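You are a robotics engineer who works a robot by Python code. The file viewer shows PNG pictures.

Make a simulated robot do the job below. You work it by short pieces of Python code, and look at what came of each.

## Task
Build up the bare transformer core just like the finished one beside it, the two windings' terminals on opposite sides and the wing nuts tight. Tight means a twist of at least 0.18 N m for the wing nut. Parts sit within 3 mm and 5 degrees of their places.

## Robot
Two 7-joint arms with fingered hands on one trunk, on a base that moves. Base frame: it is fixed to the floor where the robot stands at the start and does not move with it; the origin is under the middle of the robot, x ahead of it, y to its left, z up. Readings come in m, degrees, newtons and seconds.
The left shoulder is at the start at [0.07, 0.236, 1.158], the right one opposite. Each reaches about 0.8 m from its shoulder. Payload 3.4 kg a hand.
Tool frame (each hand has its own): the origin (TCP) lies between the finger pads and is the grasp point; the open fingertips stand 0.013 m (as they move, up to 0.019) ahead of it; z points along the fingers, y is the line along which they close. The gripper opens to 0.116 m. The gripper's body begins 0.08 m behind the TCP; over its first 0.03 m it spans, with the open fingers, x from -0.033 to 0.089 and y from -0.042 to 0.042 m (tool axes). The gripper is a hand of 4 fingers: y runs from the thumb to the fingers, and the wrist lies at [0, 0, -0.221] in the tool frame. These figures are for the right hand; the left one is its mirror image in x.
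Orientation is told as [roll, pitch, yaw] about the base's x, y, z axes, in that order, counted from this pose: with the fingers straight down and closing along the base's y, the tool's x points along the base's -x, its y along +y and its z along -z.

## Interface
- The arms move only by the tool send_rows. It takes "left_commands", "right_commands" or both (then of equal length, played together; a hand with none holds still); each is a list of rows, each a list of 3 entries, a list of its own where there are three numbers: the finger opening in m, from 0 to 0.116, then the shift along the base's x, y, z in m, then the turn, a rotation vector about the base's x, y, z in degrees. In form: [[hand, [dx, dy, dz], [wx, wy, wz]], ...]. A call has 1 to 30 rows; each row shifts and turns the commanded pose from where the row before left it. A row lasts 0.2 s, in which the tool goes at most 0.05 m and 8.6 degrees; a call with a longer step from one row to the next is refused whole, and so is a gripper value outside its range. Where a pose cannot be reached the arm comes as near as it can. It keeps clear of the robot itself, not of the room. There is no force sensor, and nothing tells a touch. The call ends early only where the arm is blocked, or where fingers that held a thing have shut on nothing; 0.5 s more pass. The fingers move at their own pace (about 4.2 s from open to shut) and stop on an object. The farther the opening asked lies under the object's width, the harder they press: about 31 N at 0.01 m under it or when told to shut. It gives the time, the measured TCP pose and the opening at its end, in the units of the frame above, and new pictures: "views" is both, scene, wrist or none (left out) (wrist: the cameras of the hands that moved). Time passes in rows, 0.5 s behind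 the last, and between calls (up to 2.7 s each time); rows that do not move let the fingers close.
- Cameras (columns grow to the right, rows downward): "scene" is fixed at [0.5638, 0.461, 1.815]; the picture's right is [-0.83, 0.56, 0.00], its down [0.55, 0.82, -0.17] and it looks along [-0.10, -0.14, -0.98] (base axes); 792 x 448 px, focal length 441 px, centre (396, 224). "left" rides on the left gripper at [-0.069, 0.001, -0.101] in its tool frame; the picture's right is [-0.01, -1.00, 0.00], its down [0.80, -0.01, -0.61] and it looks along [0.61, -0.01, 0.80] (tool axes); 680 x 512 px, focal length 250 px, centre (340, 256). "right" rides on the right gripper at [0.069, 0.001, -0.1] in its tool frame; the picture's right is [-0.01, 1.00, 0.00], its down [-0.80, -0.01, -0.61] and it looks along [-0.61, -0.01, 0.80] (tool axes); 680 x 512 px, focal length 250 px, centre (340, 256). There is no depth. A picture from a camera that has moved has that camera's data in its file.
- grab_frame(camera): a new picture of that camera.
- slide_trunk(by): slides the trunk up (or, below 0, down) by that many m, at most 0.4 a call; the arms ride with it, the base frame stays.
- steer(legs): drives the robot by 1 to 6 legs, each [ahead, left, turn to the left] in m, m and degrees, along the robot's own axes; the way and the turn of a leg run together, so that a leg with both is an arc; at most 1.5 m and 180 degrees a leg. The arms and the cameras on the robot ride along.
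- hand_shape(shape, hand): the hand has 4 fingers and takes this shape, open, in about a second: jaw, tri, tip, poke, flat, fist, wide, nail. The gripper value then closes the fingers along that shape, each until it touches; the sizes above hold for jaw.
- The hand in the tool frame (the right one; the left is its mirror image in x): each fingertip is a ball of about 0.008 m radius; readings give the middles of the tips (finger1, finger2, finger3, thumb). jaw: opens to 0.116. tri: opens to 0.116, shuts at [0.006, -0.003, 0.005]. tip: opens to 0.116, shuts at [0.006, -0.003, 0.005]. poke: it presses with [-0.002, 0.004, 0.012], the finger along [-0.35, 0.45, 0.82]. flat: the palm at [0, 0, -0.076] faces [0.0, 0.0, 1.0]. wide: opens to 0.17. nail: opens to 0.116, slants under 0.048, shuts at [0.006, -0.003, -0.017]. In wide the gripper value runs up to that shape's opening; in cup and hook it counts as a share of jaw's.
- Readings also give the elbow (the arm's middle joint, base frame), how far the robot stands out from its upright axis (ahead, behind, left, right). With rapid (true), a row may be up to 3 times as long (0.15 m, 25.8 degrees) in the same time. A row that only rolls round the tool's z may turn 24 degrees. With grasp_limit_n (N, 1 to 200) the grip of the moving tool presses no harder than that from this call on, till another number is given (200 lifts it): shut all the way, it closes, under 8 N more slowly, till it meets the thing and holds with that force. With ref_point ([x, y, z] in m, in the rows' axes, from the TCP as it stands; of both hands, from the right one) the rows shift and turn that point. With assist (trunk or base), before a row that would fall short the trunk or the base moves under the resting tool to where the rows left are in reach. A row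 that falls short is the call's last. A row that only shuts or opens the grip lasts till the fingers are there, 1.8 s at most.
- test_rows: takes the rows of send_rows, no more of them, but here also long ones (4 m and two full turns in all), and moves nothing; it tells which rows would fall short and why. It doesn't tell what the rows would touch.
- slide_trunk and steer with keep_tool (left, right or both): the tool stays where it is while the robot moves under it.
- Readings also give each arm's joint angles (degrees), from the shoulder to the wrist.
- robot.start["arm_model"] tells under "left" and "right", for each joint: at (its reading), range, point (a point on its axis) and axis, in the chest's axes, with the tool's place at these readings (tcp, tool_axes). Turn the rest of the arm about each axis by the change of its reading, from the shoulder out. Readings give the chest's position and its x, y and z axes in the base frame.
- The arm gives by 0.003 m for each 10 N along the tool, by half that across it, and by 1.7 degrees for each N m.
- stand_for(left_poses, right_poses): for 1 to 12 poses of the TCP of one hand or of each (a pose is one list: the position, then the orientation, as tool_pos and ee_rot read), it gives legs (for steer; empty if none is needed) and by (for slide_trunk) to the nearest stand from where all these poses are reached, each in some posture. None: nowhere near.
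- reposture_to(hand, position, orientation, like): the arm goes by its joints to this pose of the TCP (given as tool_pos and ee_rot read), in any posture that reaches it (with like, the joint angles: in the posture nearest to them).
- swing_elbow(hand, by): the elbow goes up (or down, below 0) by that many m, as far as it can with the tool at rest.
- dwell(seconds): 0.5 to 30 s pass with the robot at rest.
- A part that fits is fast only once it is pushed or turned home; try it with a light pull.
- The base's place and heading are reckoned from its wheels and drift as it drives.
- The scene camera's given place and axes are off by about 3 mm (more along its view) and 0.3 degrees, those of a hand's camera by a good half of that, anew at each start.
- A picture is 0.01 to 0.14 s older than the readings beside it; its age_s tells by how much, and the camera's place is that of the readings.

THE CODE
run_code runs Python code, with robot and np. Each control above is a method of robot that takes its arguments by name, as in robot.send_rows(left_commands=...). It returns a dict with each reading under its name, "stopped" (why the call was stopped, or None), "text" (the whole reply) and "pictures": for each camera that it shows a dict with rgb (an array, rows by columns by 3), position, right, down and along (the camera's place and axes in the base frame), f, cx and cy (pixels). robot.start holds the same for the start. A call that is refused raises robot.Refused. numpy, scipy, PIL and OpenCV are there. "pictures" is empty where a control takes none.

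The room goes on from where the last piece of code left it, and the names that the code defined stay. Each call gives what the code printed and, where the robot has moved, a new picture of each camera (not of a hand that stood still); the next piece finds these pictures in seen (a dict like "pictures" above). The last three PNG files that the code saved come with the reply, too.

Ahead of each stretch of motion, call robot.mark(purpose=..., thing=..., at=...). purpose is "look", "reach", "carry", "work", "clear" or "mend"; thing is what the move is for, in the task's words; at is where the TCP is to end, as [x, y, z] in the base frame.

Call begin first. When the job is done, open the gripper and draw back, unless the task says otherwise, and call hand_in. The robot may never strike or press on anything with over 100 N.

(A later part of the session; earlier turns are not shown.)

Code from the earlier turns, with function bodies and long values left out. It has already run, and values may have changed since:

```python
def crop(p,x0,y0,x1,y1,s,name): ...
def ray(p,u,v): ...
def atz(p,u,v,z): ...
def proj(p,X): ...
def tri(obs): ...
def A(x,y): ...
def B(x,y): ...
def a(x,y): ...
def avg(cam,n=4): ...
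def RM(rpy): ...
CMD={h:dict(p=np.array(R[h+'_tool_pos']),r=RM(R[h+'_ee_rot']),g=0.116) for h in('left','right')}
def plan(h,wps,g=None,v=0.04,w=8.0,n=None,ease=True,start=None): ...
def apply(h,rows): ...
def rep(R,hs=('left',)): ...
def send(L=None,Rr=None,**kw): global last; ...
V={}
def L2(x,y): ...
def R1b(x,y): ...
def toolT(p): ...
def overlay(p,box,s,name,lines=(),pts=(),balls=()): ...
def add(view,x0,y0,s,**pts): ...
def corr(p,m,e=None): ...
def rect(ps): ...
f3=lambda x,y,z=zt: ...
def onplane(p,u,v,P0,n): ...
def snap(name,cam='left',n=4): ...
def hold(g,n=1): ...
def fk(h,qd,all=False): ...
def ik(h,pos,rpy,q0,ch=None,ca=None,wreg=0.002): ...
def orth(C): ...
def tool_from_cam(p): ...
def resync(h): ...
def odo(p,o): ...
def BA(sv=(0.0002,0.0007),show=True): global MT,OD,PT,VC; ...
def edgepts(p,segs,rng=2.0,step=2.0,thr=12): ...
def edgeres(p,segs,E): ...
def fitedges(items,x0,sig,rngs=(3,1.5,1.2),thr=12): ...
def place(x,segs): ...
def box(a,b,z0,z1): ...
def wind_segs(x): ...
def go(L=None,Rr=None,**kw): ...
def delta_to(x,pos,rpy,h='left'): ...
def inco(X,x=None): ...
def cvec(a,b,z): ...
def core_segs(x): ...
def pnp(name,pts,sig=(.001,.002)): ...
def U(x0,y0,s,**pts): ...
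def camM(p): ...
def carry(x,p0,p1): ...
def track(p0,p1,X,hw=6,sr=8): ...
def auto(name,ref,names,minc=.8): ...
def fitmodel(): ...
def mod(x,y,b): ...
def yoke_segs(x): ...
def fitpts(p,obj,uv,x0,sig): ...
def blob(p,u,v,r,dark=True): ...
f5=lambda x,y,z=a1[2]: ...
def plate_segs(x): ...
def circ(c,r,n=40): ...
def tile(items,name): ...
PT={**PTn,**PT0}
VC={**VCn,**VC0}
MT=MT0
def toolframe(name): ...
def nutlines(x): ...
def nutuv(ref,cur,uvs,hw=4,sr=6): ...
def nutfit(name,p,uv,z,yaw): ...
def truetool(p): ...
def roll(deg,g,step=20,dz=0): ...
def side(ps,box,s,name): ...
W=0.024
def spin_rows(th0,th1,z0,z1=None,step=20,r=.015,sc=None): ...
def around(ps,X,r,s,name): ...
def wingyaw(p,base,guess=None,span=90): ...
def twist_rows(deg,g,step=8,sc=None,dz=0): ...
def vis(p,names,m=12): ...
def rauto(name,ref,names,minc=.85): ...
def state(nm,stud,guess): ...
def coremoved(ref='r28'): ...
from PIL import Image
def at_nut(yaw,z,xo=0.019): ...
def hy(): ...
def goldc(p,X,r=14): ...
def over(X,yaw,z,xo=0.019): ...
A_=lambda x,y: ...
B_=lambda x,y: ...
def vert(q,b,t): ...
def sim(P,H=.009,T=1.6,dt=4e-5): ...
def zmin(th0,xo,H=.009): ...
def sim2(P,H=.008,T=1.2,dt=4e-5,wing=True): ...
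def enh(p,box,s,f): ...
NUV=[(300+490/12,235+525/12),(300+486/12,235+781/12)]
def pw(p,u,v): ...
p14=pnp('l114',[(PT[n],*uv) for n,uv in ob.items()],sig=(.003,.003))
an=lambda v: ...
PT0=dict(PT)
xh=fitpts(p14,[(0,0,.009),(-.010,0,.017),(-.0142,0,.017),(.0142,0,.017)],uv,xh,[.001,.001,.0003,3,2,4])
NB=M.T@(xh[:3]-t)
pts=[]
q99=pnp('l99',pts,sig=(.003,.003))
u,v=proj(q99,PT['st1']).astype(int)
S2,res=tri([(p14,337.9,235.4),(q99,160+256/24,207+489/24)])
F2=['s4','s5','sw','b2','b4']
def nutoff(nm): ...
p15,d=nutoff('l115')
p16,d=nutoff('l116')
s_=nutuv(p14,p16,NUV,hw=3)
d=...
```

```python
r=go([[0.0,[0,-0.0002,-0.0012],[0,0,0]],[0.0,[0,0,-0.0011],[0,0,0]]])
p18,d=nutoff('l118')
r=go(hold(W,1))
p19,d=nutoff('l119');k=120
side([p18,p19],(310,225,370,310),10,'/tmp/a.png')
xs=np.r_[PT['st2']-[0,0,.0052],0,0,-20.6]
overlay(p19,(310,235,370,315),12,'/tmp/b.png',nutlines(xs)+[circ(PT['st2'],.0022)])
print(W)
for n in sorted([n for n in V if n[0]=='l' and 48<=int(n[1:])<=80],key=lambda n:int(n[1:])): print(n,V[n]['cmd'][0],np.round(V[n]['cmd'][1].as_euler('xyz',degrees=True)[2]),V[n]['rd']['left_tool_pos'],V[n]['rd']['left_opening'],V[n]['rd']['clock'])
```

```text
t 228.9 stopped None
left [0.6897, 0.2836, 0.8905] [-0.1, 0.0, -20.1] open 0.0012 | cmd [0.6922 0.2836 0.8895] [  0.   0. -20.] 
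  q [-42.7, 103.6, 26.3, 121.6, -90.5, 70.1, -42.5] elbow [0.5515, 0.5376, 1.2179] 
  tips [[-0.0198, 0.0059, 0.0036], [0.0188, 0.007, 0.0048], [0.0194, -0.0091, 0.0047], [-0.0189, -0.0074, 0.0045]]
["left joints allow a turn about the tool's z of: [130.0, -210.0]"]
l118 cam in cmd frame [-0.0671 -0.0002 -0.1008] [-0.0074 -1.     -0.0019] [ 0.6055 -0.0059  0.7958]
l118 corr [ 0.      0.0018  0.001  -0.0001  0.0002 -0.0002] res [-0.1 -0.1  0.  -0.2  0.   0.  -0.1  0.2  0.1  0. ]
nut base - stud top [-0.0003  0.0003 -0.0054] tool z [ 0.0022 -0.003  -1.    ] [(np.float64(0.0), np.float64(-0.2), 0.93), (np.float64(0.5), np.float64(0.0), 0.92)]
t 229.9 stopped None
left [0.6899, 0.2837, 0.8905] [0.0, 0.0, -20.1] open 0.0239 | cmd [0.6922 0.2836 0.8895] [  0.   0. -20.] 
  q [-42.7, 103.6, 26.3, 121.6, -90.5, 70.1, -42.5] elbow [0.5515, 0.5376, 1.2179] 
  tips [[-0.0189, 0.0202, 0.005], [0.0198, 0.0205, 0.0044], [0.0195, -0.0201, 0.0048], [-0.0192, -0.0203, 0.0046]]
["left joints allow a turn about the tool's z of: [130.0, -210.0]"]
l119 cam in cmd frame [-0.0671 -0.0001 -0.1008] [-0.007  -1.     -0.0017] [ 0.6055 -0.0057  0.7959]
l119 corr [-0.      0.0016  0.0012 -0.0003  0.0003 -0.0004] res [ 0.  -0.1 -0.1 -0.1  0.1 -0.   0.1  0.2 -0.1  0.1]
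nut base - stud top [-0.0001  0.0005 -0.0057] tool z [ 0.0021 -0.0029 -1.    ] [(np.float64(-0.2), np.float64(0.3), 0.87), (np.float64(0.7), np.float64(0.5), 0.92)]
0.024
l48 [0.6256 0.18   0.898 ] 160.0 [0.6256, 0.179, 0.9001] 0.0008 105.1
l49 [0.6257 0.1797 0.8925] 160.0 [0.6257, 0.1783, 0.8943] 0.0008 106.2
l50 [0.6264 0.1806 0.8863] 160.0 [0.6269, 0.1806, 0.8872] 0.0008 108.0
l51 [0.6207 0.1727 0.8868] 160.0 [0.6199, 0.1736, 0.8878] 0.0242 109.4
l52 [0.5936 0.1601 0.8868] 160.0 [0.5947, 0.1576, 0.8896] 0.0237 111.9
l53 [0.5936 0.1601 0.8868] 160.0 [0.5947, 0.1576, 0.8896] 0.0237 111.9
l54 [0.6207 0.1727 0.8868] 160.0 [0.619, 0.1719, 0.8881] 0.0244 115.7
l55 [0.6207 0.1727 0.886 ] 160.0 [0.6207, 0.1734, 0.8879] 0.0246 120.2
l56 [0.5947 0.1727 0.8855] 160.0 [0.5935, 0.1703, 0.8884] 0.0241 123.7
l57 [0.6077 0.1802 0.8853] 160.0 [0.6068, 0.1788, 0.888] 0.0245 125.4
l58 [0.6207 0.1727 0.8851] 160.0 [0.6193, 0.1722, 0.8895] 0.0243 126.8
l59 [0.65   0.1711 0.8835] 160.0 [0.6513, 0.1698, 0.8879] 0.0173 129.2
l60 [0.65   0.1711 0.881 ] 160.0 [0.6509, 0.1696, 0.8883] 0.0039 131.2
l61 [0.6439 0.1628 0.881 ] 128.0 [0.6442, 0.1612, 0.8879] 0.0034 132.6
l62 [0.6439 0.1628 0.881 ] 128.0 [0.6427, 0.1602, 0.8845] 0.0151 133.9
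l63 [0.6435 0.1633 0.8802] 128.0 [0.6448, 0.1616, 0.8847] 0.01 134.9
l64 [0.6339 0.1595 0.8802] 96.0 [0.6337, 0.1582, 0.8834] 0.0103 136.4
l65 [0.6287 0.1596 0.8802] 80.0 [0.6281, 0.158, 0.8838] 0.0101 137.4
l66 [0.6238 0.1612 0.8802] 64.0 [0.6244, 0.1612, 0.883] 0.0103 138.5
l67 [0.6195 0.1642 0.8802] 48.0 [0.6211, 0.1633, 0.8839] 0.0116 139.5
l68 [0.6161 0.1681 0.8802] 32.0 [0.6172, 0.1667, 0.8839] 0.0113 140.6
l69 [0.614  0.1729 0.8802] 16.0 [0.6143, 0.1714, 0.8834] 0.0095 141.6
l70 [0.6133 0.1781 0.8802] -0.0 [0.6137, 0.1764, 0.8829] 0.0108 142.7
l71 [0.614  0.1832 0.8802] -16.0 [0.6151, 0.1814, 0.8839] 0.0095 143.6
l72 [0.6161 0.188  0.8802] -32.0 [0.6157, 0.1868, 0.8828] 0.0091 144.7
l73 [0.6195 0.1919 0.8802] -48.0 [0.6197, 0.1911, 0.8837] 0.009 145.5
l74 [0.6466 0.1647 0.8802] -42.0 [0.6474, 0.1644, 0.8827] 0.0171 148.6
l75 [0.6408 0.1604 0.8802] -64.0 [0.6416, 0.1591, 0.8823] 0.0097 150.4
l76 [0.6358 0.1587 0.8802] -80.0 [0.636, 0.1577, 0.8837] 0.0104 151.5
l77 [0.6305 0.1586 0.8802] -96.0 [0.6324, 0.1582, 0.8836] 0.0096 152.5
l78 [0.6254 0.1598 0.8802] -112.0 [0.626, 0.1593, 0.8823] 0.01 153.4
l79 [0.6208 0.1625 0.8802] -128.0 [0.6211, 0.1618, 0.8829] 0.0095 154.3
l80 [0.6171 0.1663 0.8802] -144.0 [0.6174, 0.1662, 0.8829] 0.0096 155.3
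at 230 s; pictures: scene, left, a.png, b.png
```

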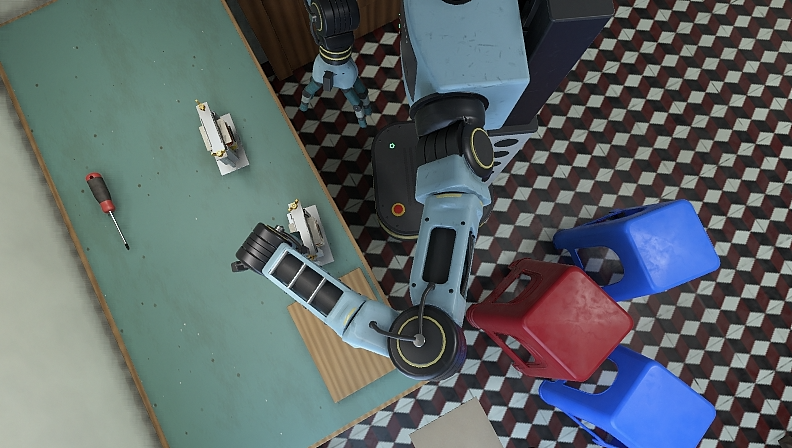

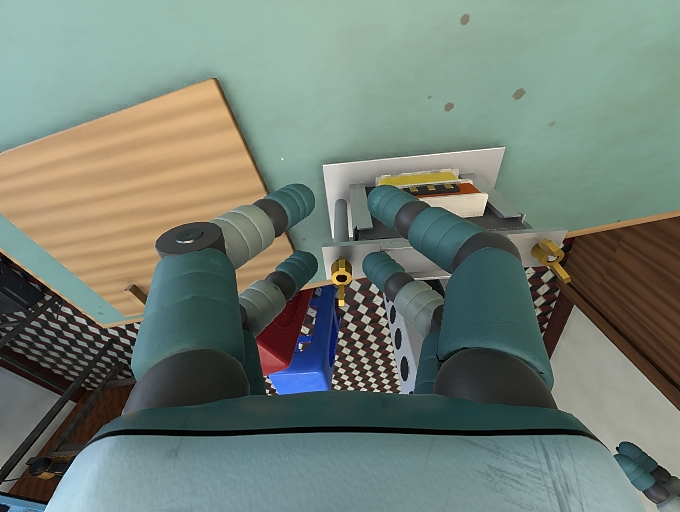

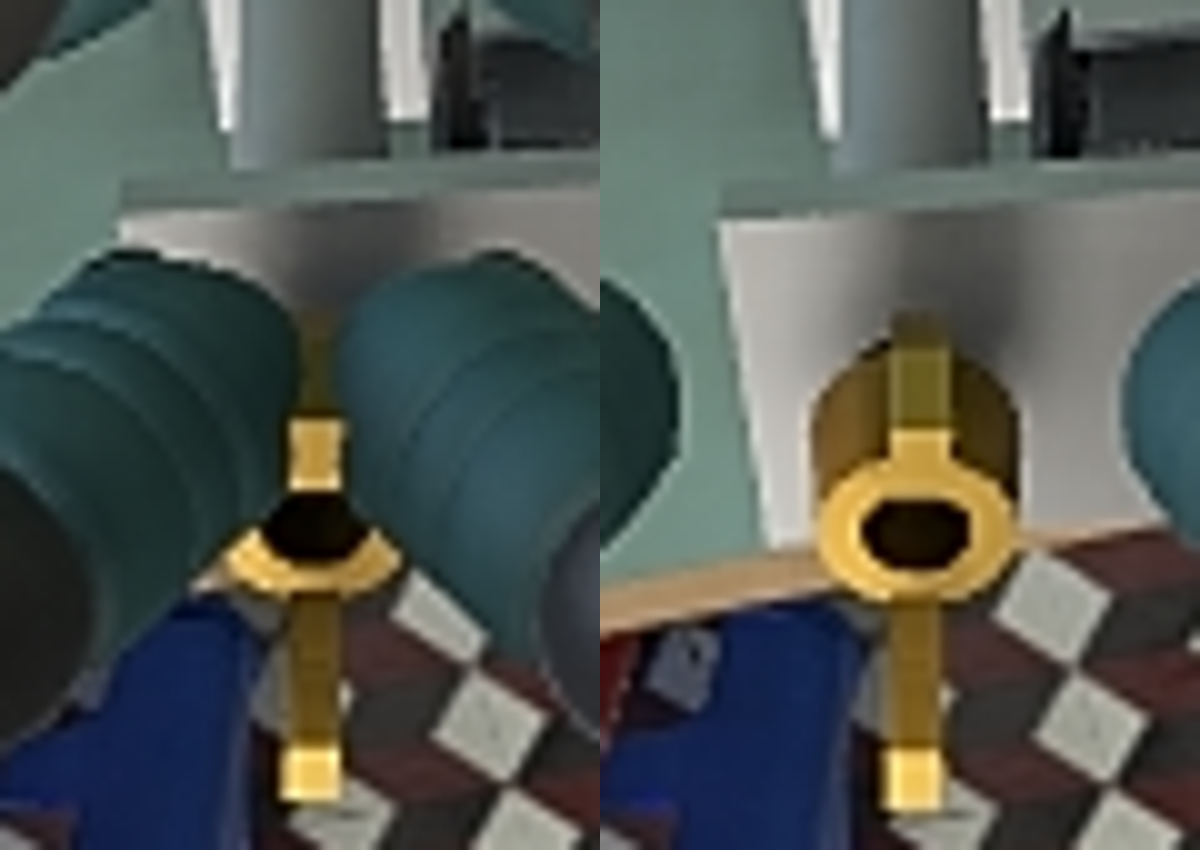

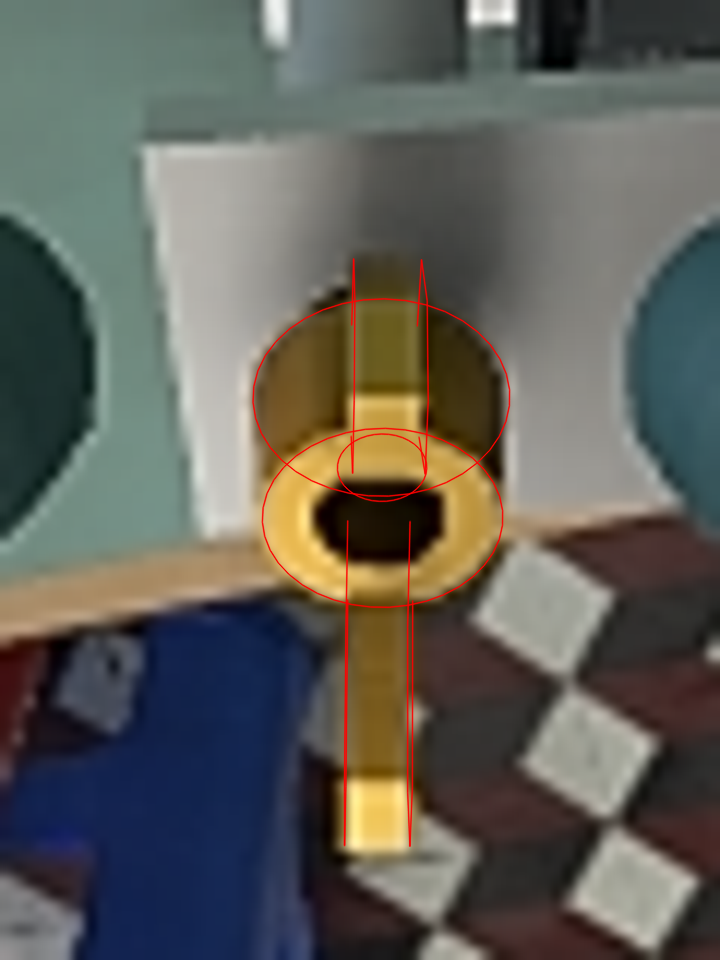

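```python
t,M=truetool(p19);bias=t-CMD['left']['p'];SC=(PT['st2']-bias)[:2];print(bias,SC)
VC['r119']=corr(avg('right',4),MT['right'])
robot.mark(purpose='work',thing='wing nut on the near stud',at=[0.688,0.306,0.887])
def look(nm):
    snap(nm,n=5);p=corr(V[nm],MT['left']);pts=[]
    for n in F2:
        uv,c=track(VC['l119'],p,PT[n],sr=10)
        if c>.8: pts.append((PT[n],*uv))
        else: print('skip',n,c)
    p=pnp(nm,pts,sig=(.003,.002));t,M=truetool(p);print('  bias',t-CMD['left']['p'],'stud in tool',M.T@(PT['st2']-t));return p
r=go(spin_rows(-80,-110,0.8895,r=.018,step=30))if False else None
rows=spin_rows(-92,-560,0.8895,0.8885)
r=go(rows)
p20=look('l120');k=121
yw=wingyaw(p20,PT['st2']-[0,0,.0063],-56,60);print('wing',yw)
u,v=proj(p20,PT['st2']).astype(int);overlay(p20,(u-40,v-40,u+40,v+40),12,'/tmp/a.png',nutlines(np.r_[PT['st2']-[0,0,.0063],0,0,yw]))
```

```text
[-0.0033  0.0003  0.    ] [0.6632 0.2933]
t 235.2 stopped None
left [0.672, 0.3103, 0.8906] [-0.1, -0.1, -20.1] open 0.0245 | cmd [0.6738 0.3108 0.8885] [  0.   0. -20.] 
  q [-34.2, 88.5, 21.7, 126.5, -98.5, 80.6, -45.5] elbow [0.5147, 0.568, 1.164] 
  tips [[-0.0189, 0.0202, 0.005], [0.0198, 0.0205, 0.0044], [0.0195, -0.0194, 0.0041], [-0.0192, -0.0203, 0.0046]]
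["left joints allow a turn about the tool's z of: [120.0, -210.0]"]
l120 cam in cmd frame [-0.0676  0.0005 -0.1016] [-0.0071 -1.     -0.001 ] [ 0.6056 -0.0051  0.7959]
l120 corr [ 0.0017  0.0013  0.0013 -0.0005  0.0003  0.0001] res [-0.1  0.2 -0.   0.2 -0.1  0.1  0.2 -0.3  0.1 -0.2]
  bias [-0.0031 -0.0009  0.0006] stud in tool [ 0.0046 -0.0189  0.0102]
wing -110.0
at 235 s; pictures: scene, left, a.png
```

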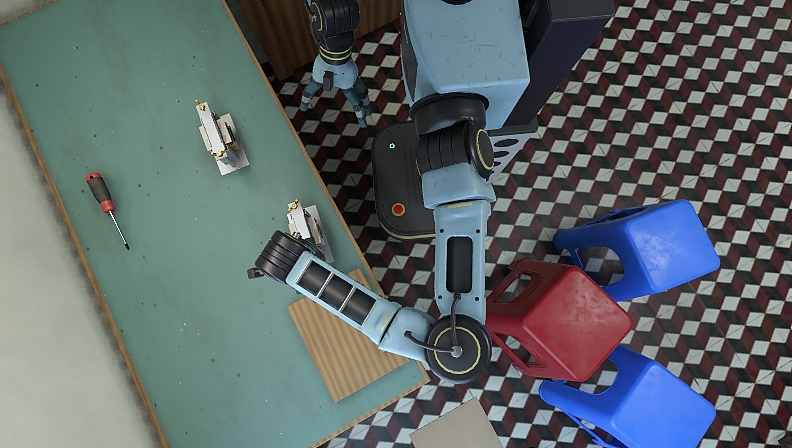

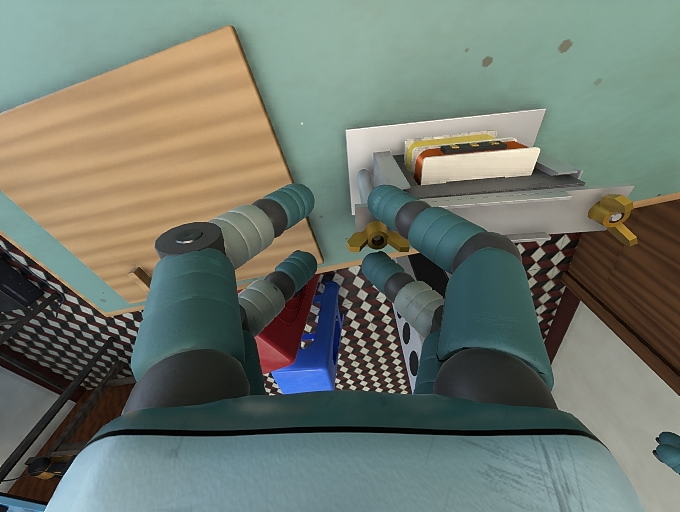

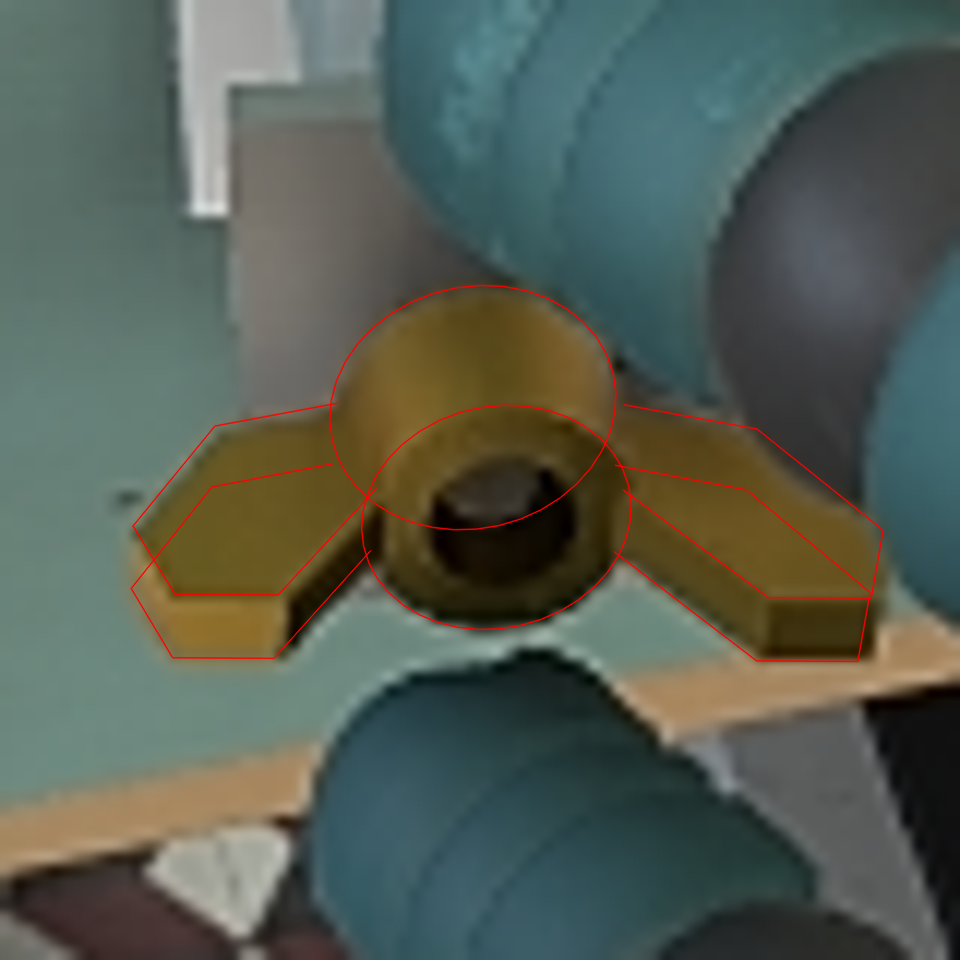

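```python
r=go(spin_rows(-560,-920,0.8885,0.8875));r=go(spin_rows(-920,-1280,0.8875,0.8865))
p21=look('l121');k=122
yw=wingyaw(p21,PT['st2']-[0,0,.0083],-90,60);print('wing',yw);coremoved('r119')
u,v=proj(p21,PT['st2']).astype(int);overlay(p21,(u-40,v-40,u+40,v+40),12,'/tmp/a.png',nutlines(np.r_[PT['st2']-[0,0,.0083],0,0,yw])+[circ(PT['st2'],.0022)])
crop(p21,u-20,v-20,u+20,v+20,20,'/tmp/b.png')
around([corr(V[n],MT['left']) for n in('l74','l83','l94','l99')],PT0['st1'],20,10,'/tmp/c.png')
```

```text
t 239.3 stopped None
left [0.6714, 0.309, 0.8884] [-0.1, 0.0, -20.0] open 0.0243 | cmd [0.6738 0.3108 0.8875] [  0.   0. -20.] 
  q [-35.0, 88.4, 22.1, 126.7, -98.9, 80.4, -45.3] elbow [0.514, 0.5661, 1.164] 
  tips [[-0.0189, 0.0202, 0.005], [0.0198, 0.0205, 0.0044], [0.019, -0.0219, 0.0052], [-0.0192, -0.0203, 0.0046]]
["left joints allow a turn about the tool's z of: [120.0, -210.0]"]
t 243.9 stopped None
left [0.6712, 0.31, 0.8866] [-0.1, -0.1, -20.1] open 0.0239 | cmd [0.6738 0.3108 0.8865] [  0.   0. -20.] 
  q [-32.8, 88.8, 19.4, 126.5, -98.9, 79.8, -45.2] elbow [0.5165, 0.5686, 1.1657] 
  tips [[-0.0189, 0.0202, 0.005], [0.0198, 0.0205, 0.0044], [0.0191, -0.0198, 0.0046], [-0.0192, -0.0203, 0.0046]]
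["left joints allow a turn about the tool's z of: [120.0, -220.0]"]
l121 cam in cmd frame [-0.0668 -0.     -0.1007] [-0.0067 -1.      0.0017] [ 0.607  -0.0028  0.7948]
l121 corr [ 0.0018  0.0004  0.0014 -0.0006  0.0006 -0.0007] res [-0.1  0.1 -0.1  0.2 -0.1  0.1  0.2 -0.3  0.1 -0.2]
  bias [-0.0037 -0.0011 -0.0008] stud in tool [ 0.0041 -0.0185  0.0068]
wing -49.0
   core px shift {'b1': [0.4, -0.1], 'b2': [0.4, -0.0], 'b3': [0.4, -0.0], 's4': [0.4, -0.0]}
(np.int64(320), np.int64(247)) (np.int64(318), np.int64(221)) (np.int64(322), np.int64(221)) (np.int64(318), np.int64(199))
at 244 s; pictures: scene, left, a.png, b.png, c.png
```

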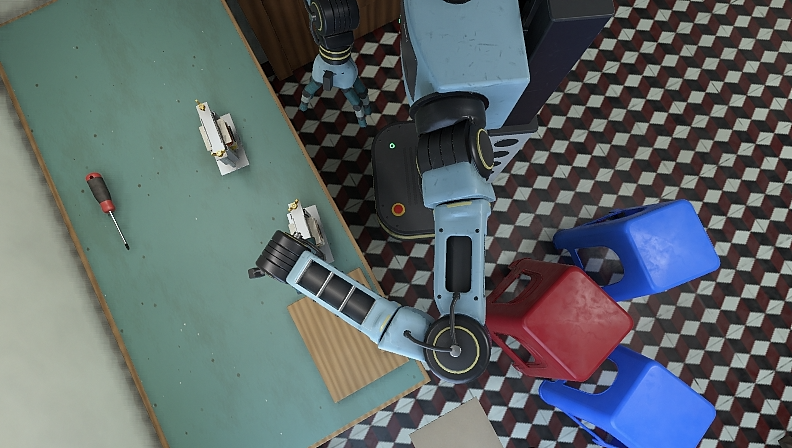

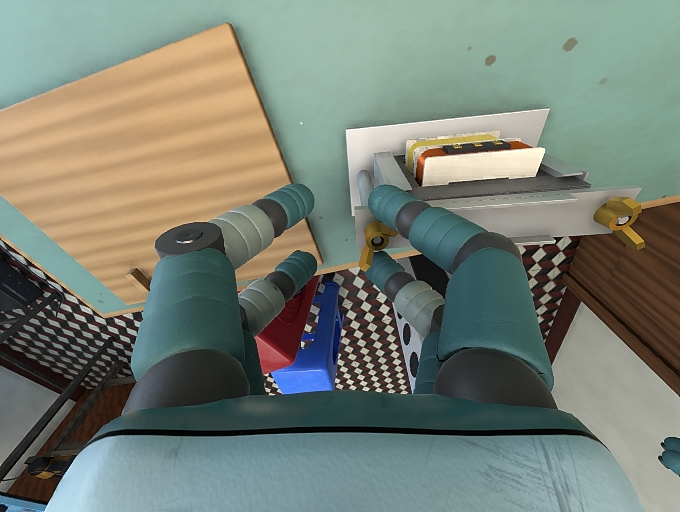

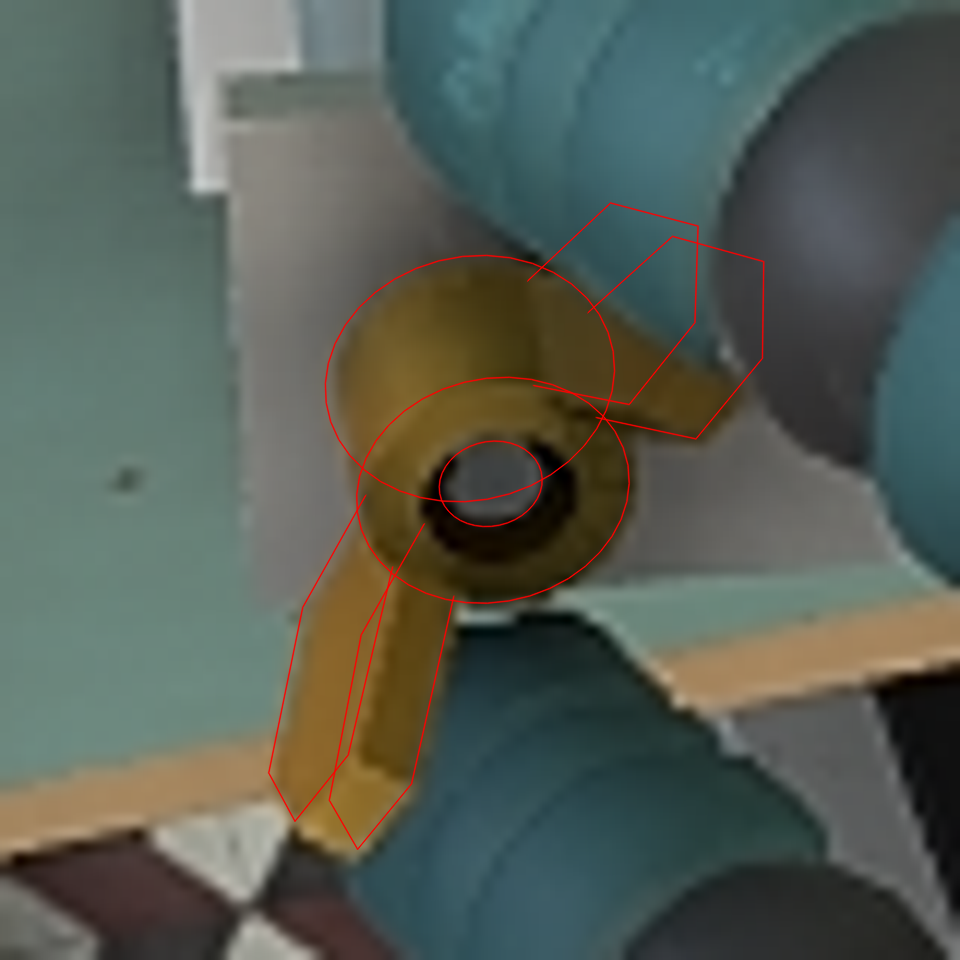

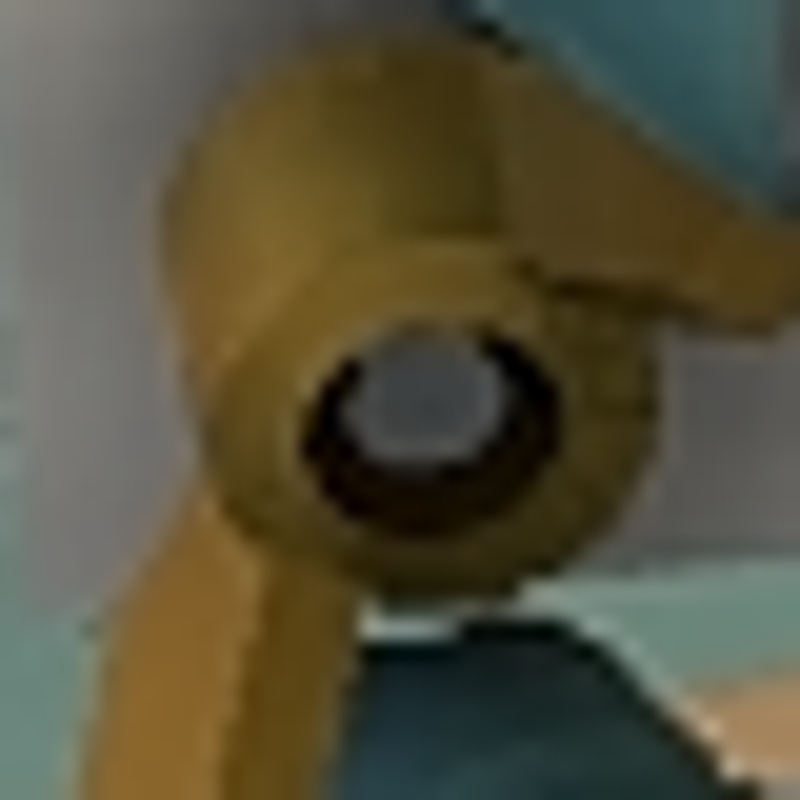

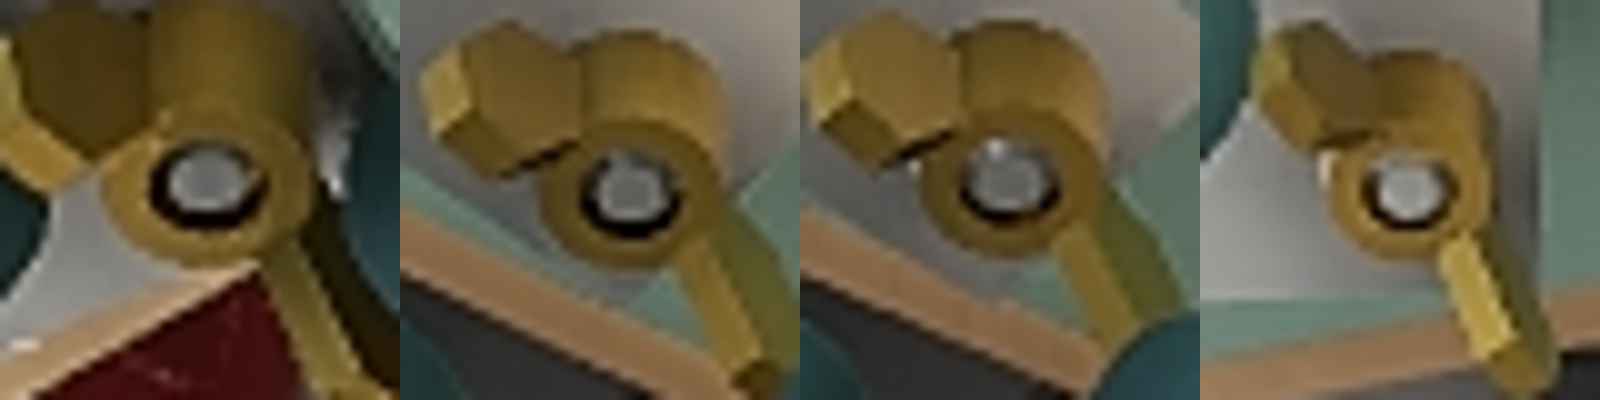

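```python
ims=[]
for n in('l58','l64','l68','l70','l72','l85','l96'):
    q=corr(V[n],MT['left']);u,v=proj(q,PT0['st1']).astype(int);ims.append(np.array(Image.fromarray(q['rgb']).crop((u-14,v-14,u+14,v+14)).resize((392,392),Image.BICUBIC)))
u,v=proj(p21,PT['st2']).astype(int);ims.append(np.array(Image.fromarray(np.clip(p21['rgb']*1.5,0,255).astype(np.uint8)).crop((u-14,v-14,u+14,v+14)).resize((392,392),Image.BICUBIC)))
Image.fromarray(np.vstack([np.hstack(ims[:4]),np.hstack(ims[4:])])).save('/tmp/a.png')
```

```text
at 244 s; pictures: a.png
```

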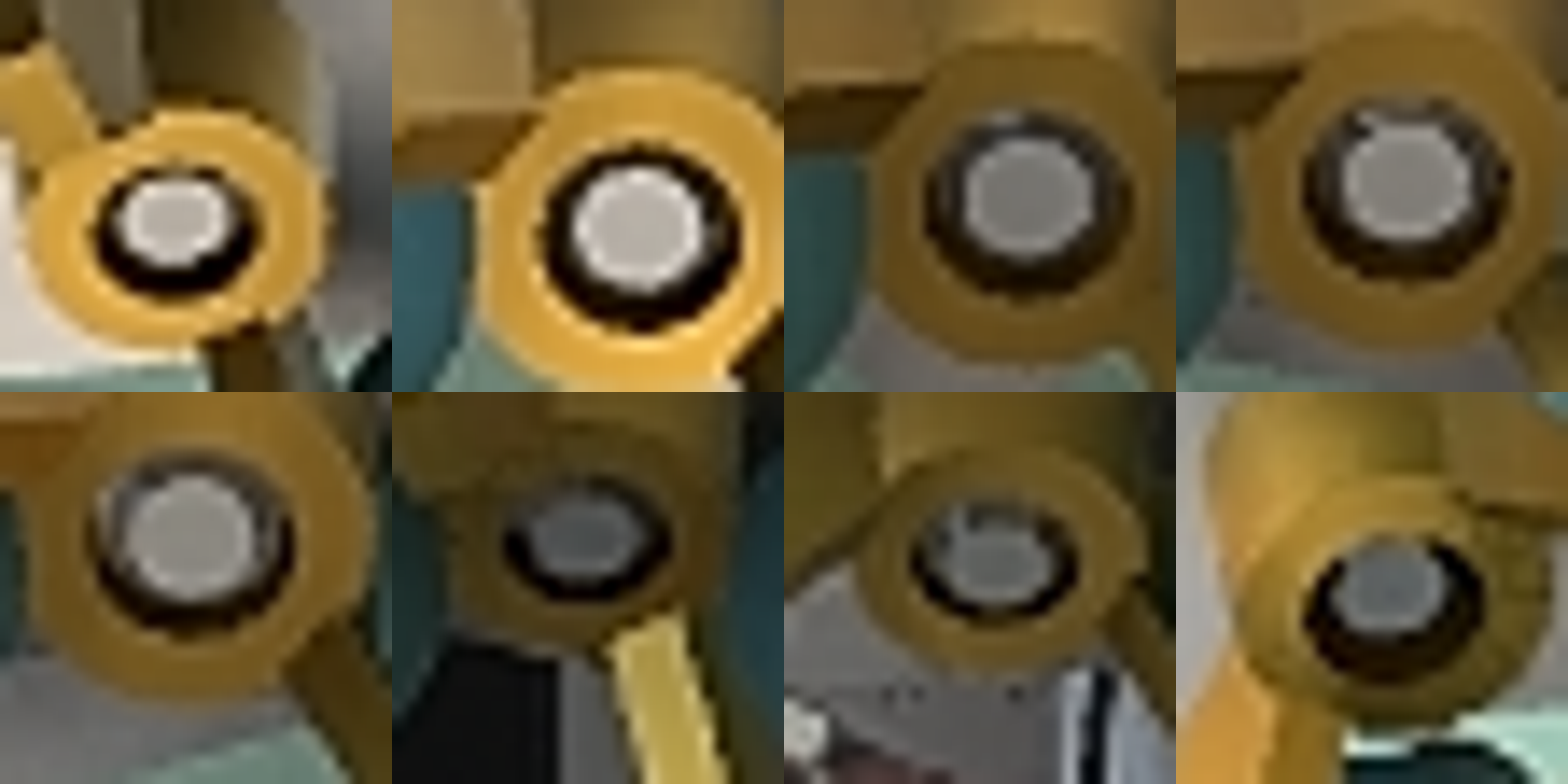

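```python
SC=SC+np.array([0.0002,0.0008])
r=go(spin_rows(-1280,-1640,0.8865,0.886))
p22=look('l122');k=123
yw=wingyaw(p22,PT['st2']-[0,0,.0088],-80,60);print('wing',yw);coremoved('r119')
u,v=proj(p22,PT['st2']).astype(int);ims.append(np.array(Image.fromarray(np.clip(p22['rgb']*1.5,0,255).astype(np.uint8)).crop((u-14,v-14,u+14,v+14)).resize((392,392),Image.BICUBIC)))
Image.fromarray(np.hstack(ims[-4:])).save('/tmp/a.png')
```

```text
t 248.3 stopped None
left [0.6713, 0.3112, 0.8858] [-0.1, 0.0, -20.0] open 0.0246 | cmd [0.674  0.3116 0.886 ] [  0.   0. -20.] 
  q [-29.8, 88.0, 16.6, 126.3, -99.3, 80.3, -45.6] elbow [0.5154, 0.5693, 1.1614] 
  tips [[-0.0189, 0.0202, 0.005], [0.0198, 0.0205, 0.0044], [0.0197, -0.0218, 0.005], [-0.0192, -0.0203, 0.0046]]
["left joints allow a turn about the tool's z of: [120.0, -220.0]"]
l122 cam in cmd frame [-0.0665 -0.0011 -0.0993] [-0.0079 -0.9999 -0.0009] [ 0.6071 -0.0055  0.7946]
l122 corr [-0.0002  0.0009  0.0008 -0.0006  0.0002 -0.0005] res [-0.1  0.1 -0.1  0.1 -0.1  0.1  0.2 -0.2  0.1 -0.2]
  bias [-0.0037 -0.0004 -0.0014] stud in tool [ 0.0038 -0.02    0.0058]
wing -54.0
   core px shift {'b1': [0.3, -0.1], 'b2': [0.4, -0.0], 'b3': [0.4, -0.1], 's4': [0.3, -0.0]}
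at 249 s; pictures: scene, a.png
```

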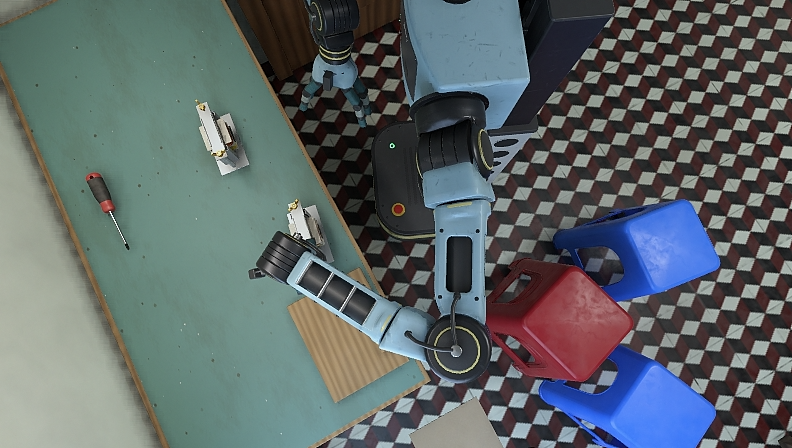

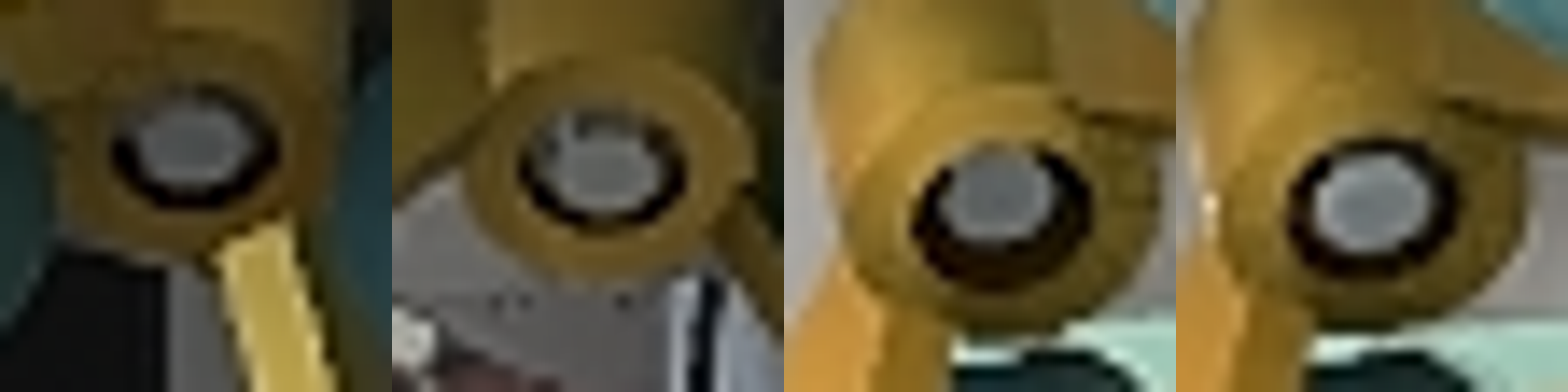

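```python
r=go(spin_rows(-1640,-1730,0.886)+[[W,[0,0.002,0.008],[0,0,0]],[W,[0,0,0.016],[0,0,0]]])
robot.mark(purpose='reach',thing='wing nut on the near stud',at=at_nut(182,0.883).tolist())
d=np.r_[at_nut(182,0)[:2]-CMD['left']['p'][:2],0]/3
r=go([[0.011,d.tolist(),[0,0,6]] for i in range(3)]+roll(184,0.011,step=23),grasp_limit_n=30)
p23,y=state('l123','st2',30);k=124;coremoved('r119')
around([p23],PT['st2'],50,9,'/tmp/a.png')
print({n:np.round(proj(p23,PT[n])).tolist() for n in('b1','b2','b3','b4','s1','s2','s3','s4','s5','sw','st1','st2')})
```

```text
t 250.9 stopped None
left [0.6913, 0.3225, 0.9106] [-0.1, -0.2, -20.2] open 0.0241 | cmd [0.6932 0.3225 0.91  ] [  0.   0. -20.] 
  q [-26.3, 86.2, 19.4, 123.1, -96.8, 85.8, -50.1] elbow [0.5126, 0.5681, 1.1567] 
  tips [[-0.0189, 0.0202, 0.005], [0.0198, 0.0205, 0.0044], [0.0191, -0.0191, 0.0041], [-0.0192, -0.0203, 0.0046]]
["left joints allow a turn about the tool's z of: [120.0, -220.0]"]
t 253.8 stopped None
left [0.6429, 0.2931, 0.91] [-0.1, -0.1, -178.2] open 0.0112 | cmd [0.6444 0.2935 0.91  ] [   0.    0. -178.] 
  q [-25.8, 87.0, 16.8, 133.5, -98.3, 85.4, 162.7] elbow [0.5116, 0.5662, 1.1647] 
  tips [[-0.0201, 0.0135, 0.0048], [0.0188, 0.013, 0.0031], [0.019, -0.0131, 0.0042], [-0.02, -0.0139, 0.0045]]
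["left joints allow a turn about the tool's z of: [330.0, -10.0]"]
l123 cam in cmd frame [-0.07    0.0003 -0.0996] [-0.0062 -0.9999  0.0003] [ 0.6079 -0.0036  0.7941]
   stud in tool [0.0168 0.0004 0.0301] hand yaw -178.19 cmd -178.00 wing 41.0 rel 39.2
   core px shift {'b1': [0.3, -0.1], 'b2': [0.3, -0.0], 'b3': [0.2, -0.0], 's4': [0.3, -0.0]}
(np.int64(289), np.int64(186)) {'b1': [184.0, 88.0], 'b2': [191.0, 178.0], 'b3': [366.0, 146.0], 'b4': [341.0, 218.0], 's1': [385.0, 110.0], 's2': [319.0, 122.0], 's3': [397.0, 152.0], 's4': [243.0, 217.0], 's5': [194.0, 207.0], 'sw': [369.0, 228.0], 'st1': [128.0, 184.0], 'st2': [340.0, 236.0]}
at 254 s; pictures: scene, left, a.png
```

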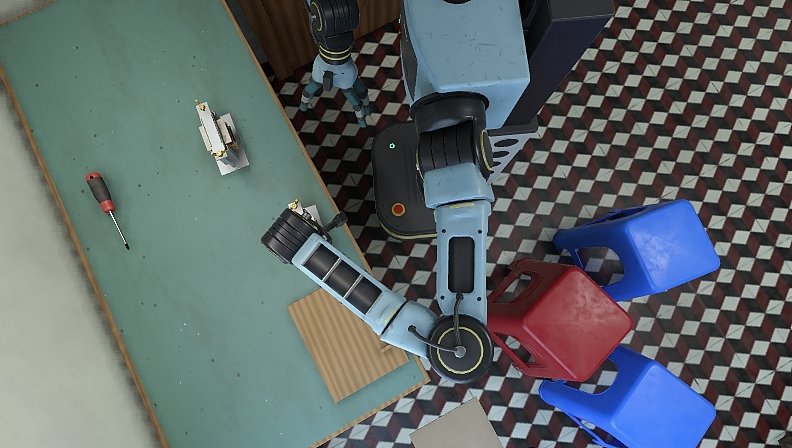

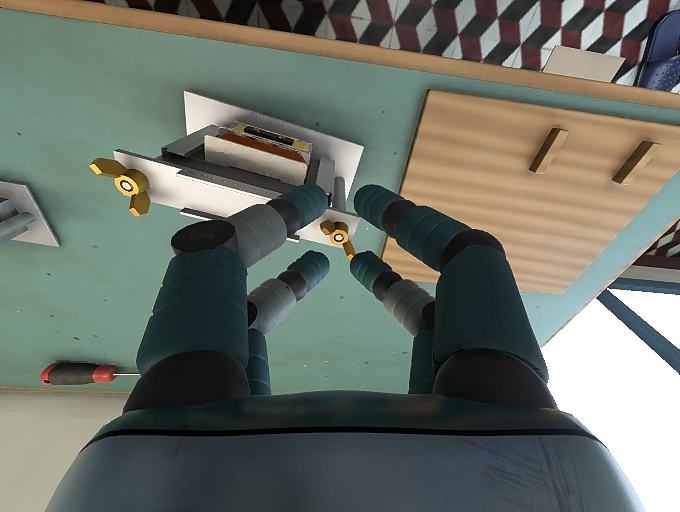

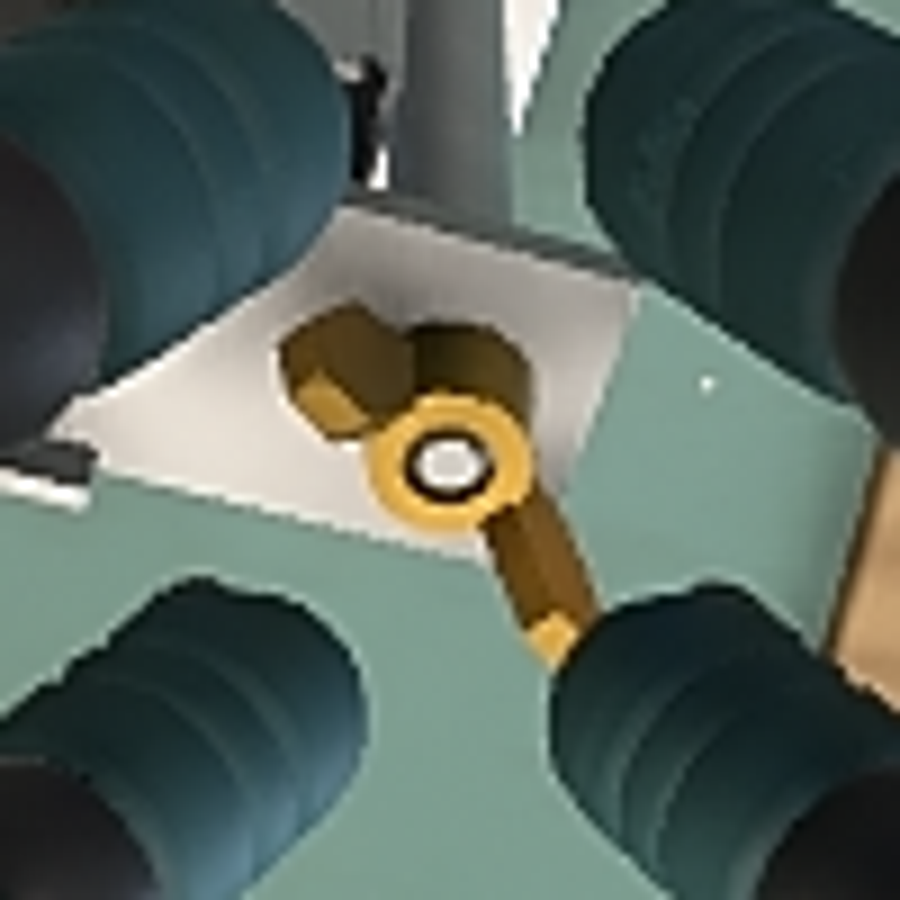

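```python
p23=pnp('l123',[(PT['st2'],289+448/9,186+464/9),(PT['sw'],289+707/9,186+383/9),(PT['b1'],183.7,90.2),(PT['b3'],364.3,146.0)],sig=(.002,.002))
t,M=truetool(p23);s_=M.T@(PT['st2']-t);print(s_)
sh=M@(s_-[0.019,0,0.0035]);print(sh)
SC=SC+sh[:2]
r=go(plan('left',[(CMD['left']['p']+sh,None)],g=0.011,v=0.01))
p24,y=state('l124','st2',41);k=125
around([p24],PT['st2'],50,9,'/tmp/a.png')
```

```text
l123 corr [ 0.0008 -0.0007 -0.0005 -0.0002 -0.0003  0.0021] res [-0.1 -0.2  0.2 -0.2 -0.1 -0.2  0.1  0.7]
[0.0177 0.0012 0.0301]
[-0.0013 -0.0012 -0.0266]
t 255.0 stopped None
left [0.6408, 0.2933, 0.8833] [-0.1, -0.2, -178.2] open 0.0113 | cmd [0.6431 0.2923 0.8834] [   0.    0. -178.] 
  q [-28.8, 92.5, 12.6, 132.3, -99.5, 76.6, 164.3] elbow [0.5239, 0.5621, 1.1842] 
  tips [[-0.0201, 0.0135, 0.0048], [0.0188, 0.013, 0.0031], [0.0181, -0.0152, 0.0047], [-0.02, -0.0139, 0.0045]]
["left joints allow a turn about the tool's z of: [330.0, -10.0]"]
l124 cam in cmd frame [-0.0692  0.0007 -0.0995] [-0.0073 -1.     -0.002 ] [ 0.6043 -0.0059  0.7968]
   stud in tool [ 0.0178 -0.0008  0.003 ] hand yaw -178.13 cmd -178.00 wing 43.0 rel 41.1
(np.int64(292), np.int64(215))
at 255 s; pictures: scene, left, a.png
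```

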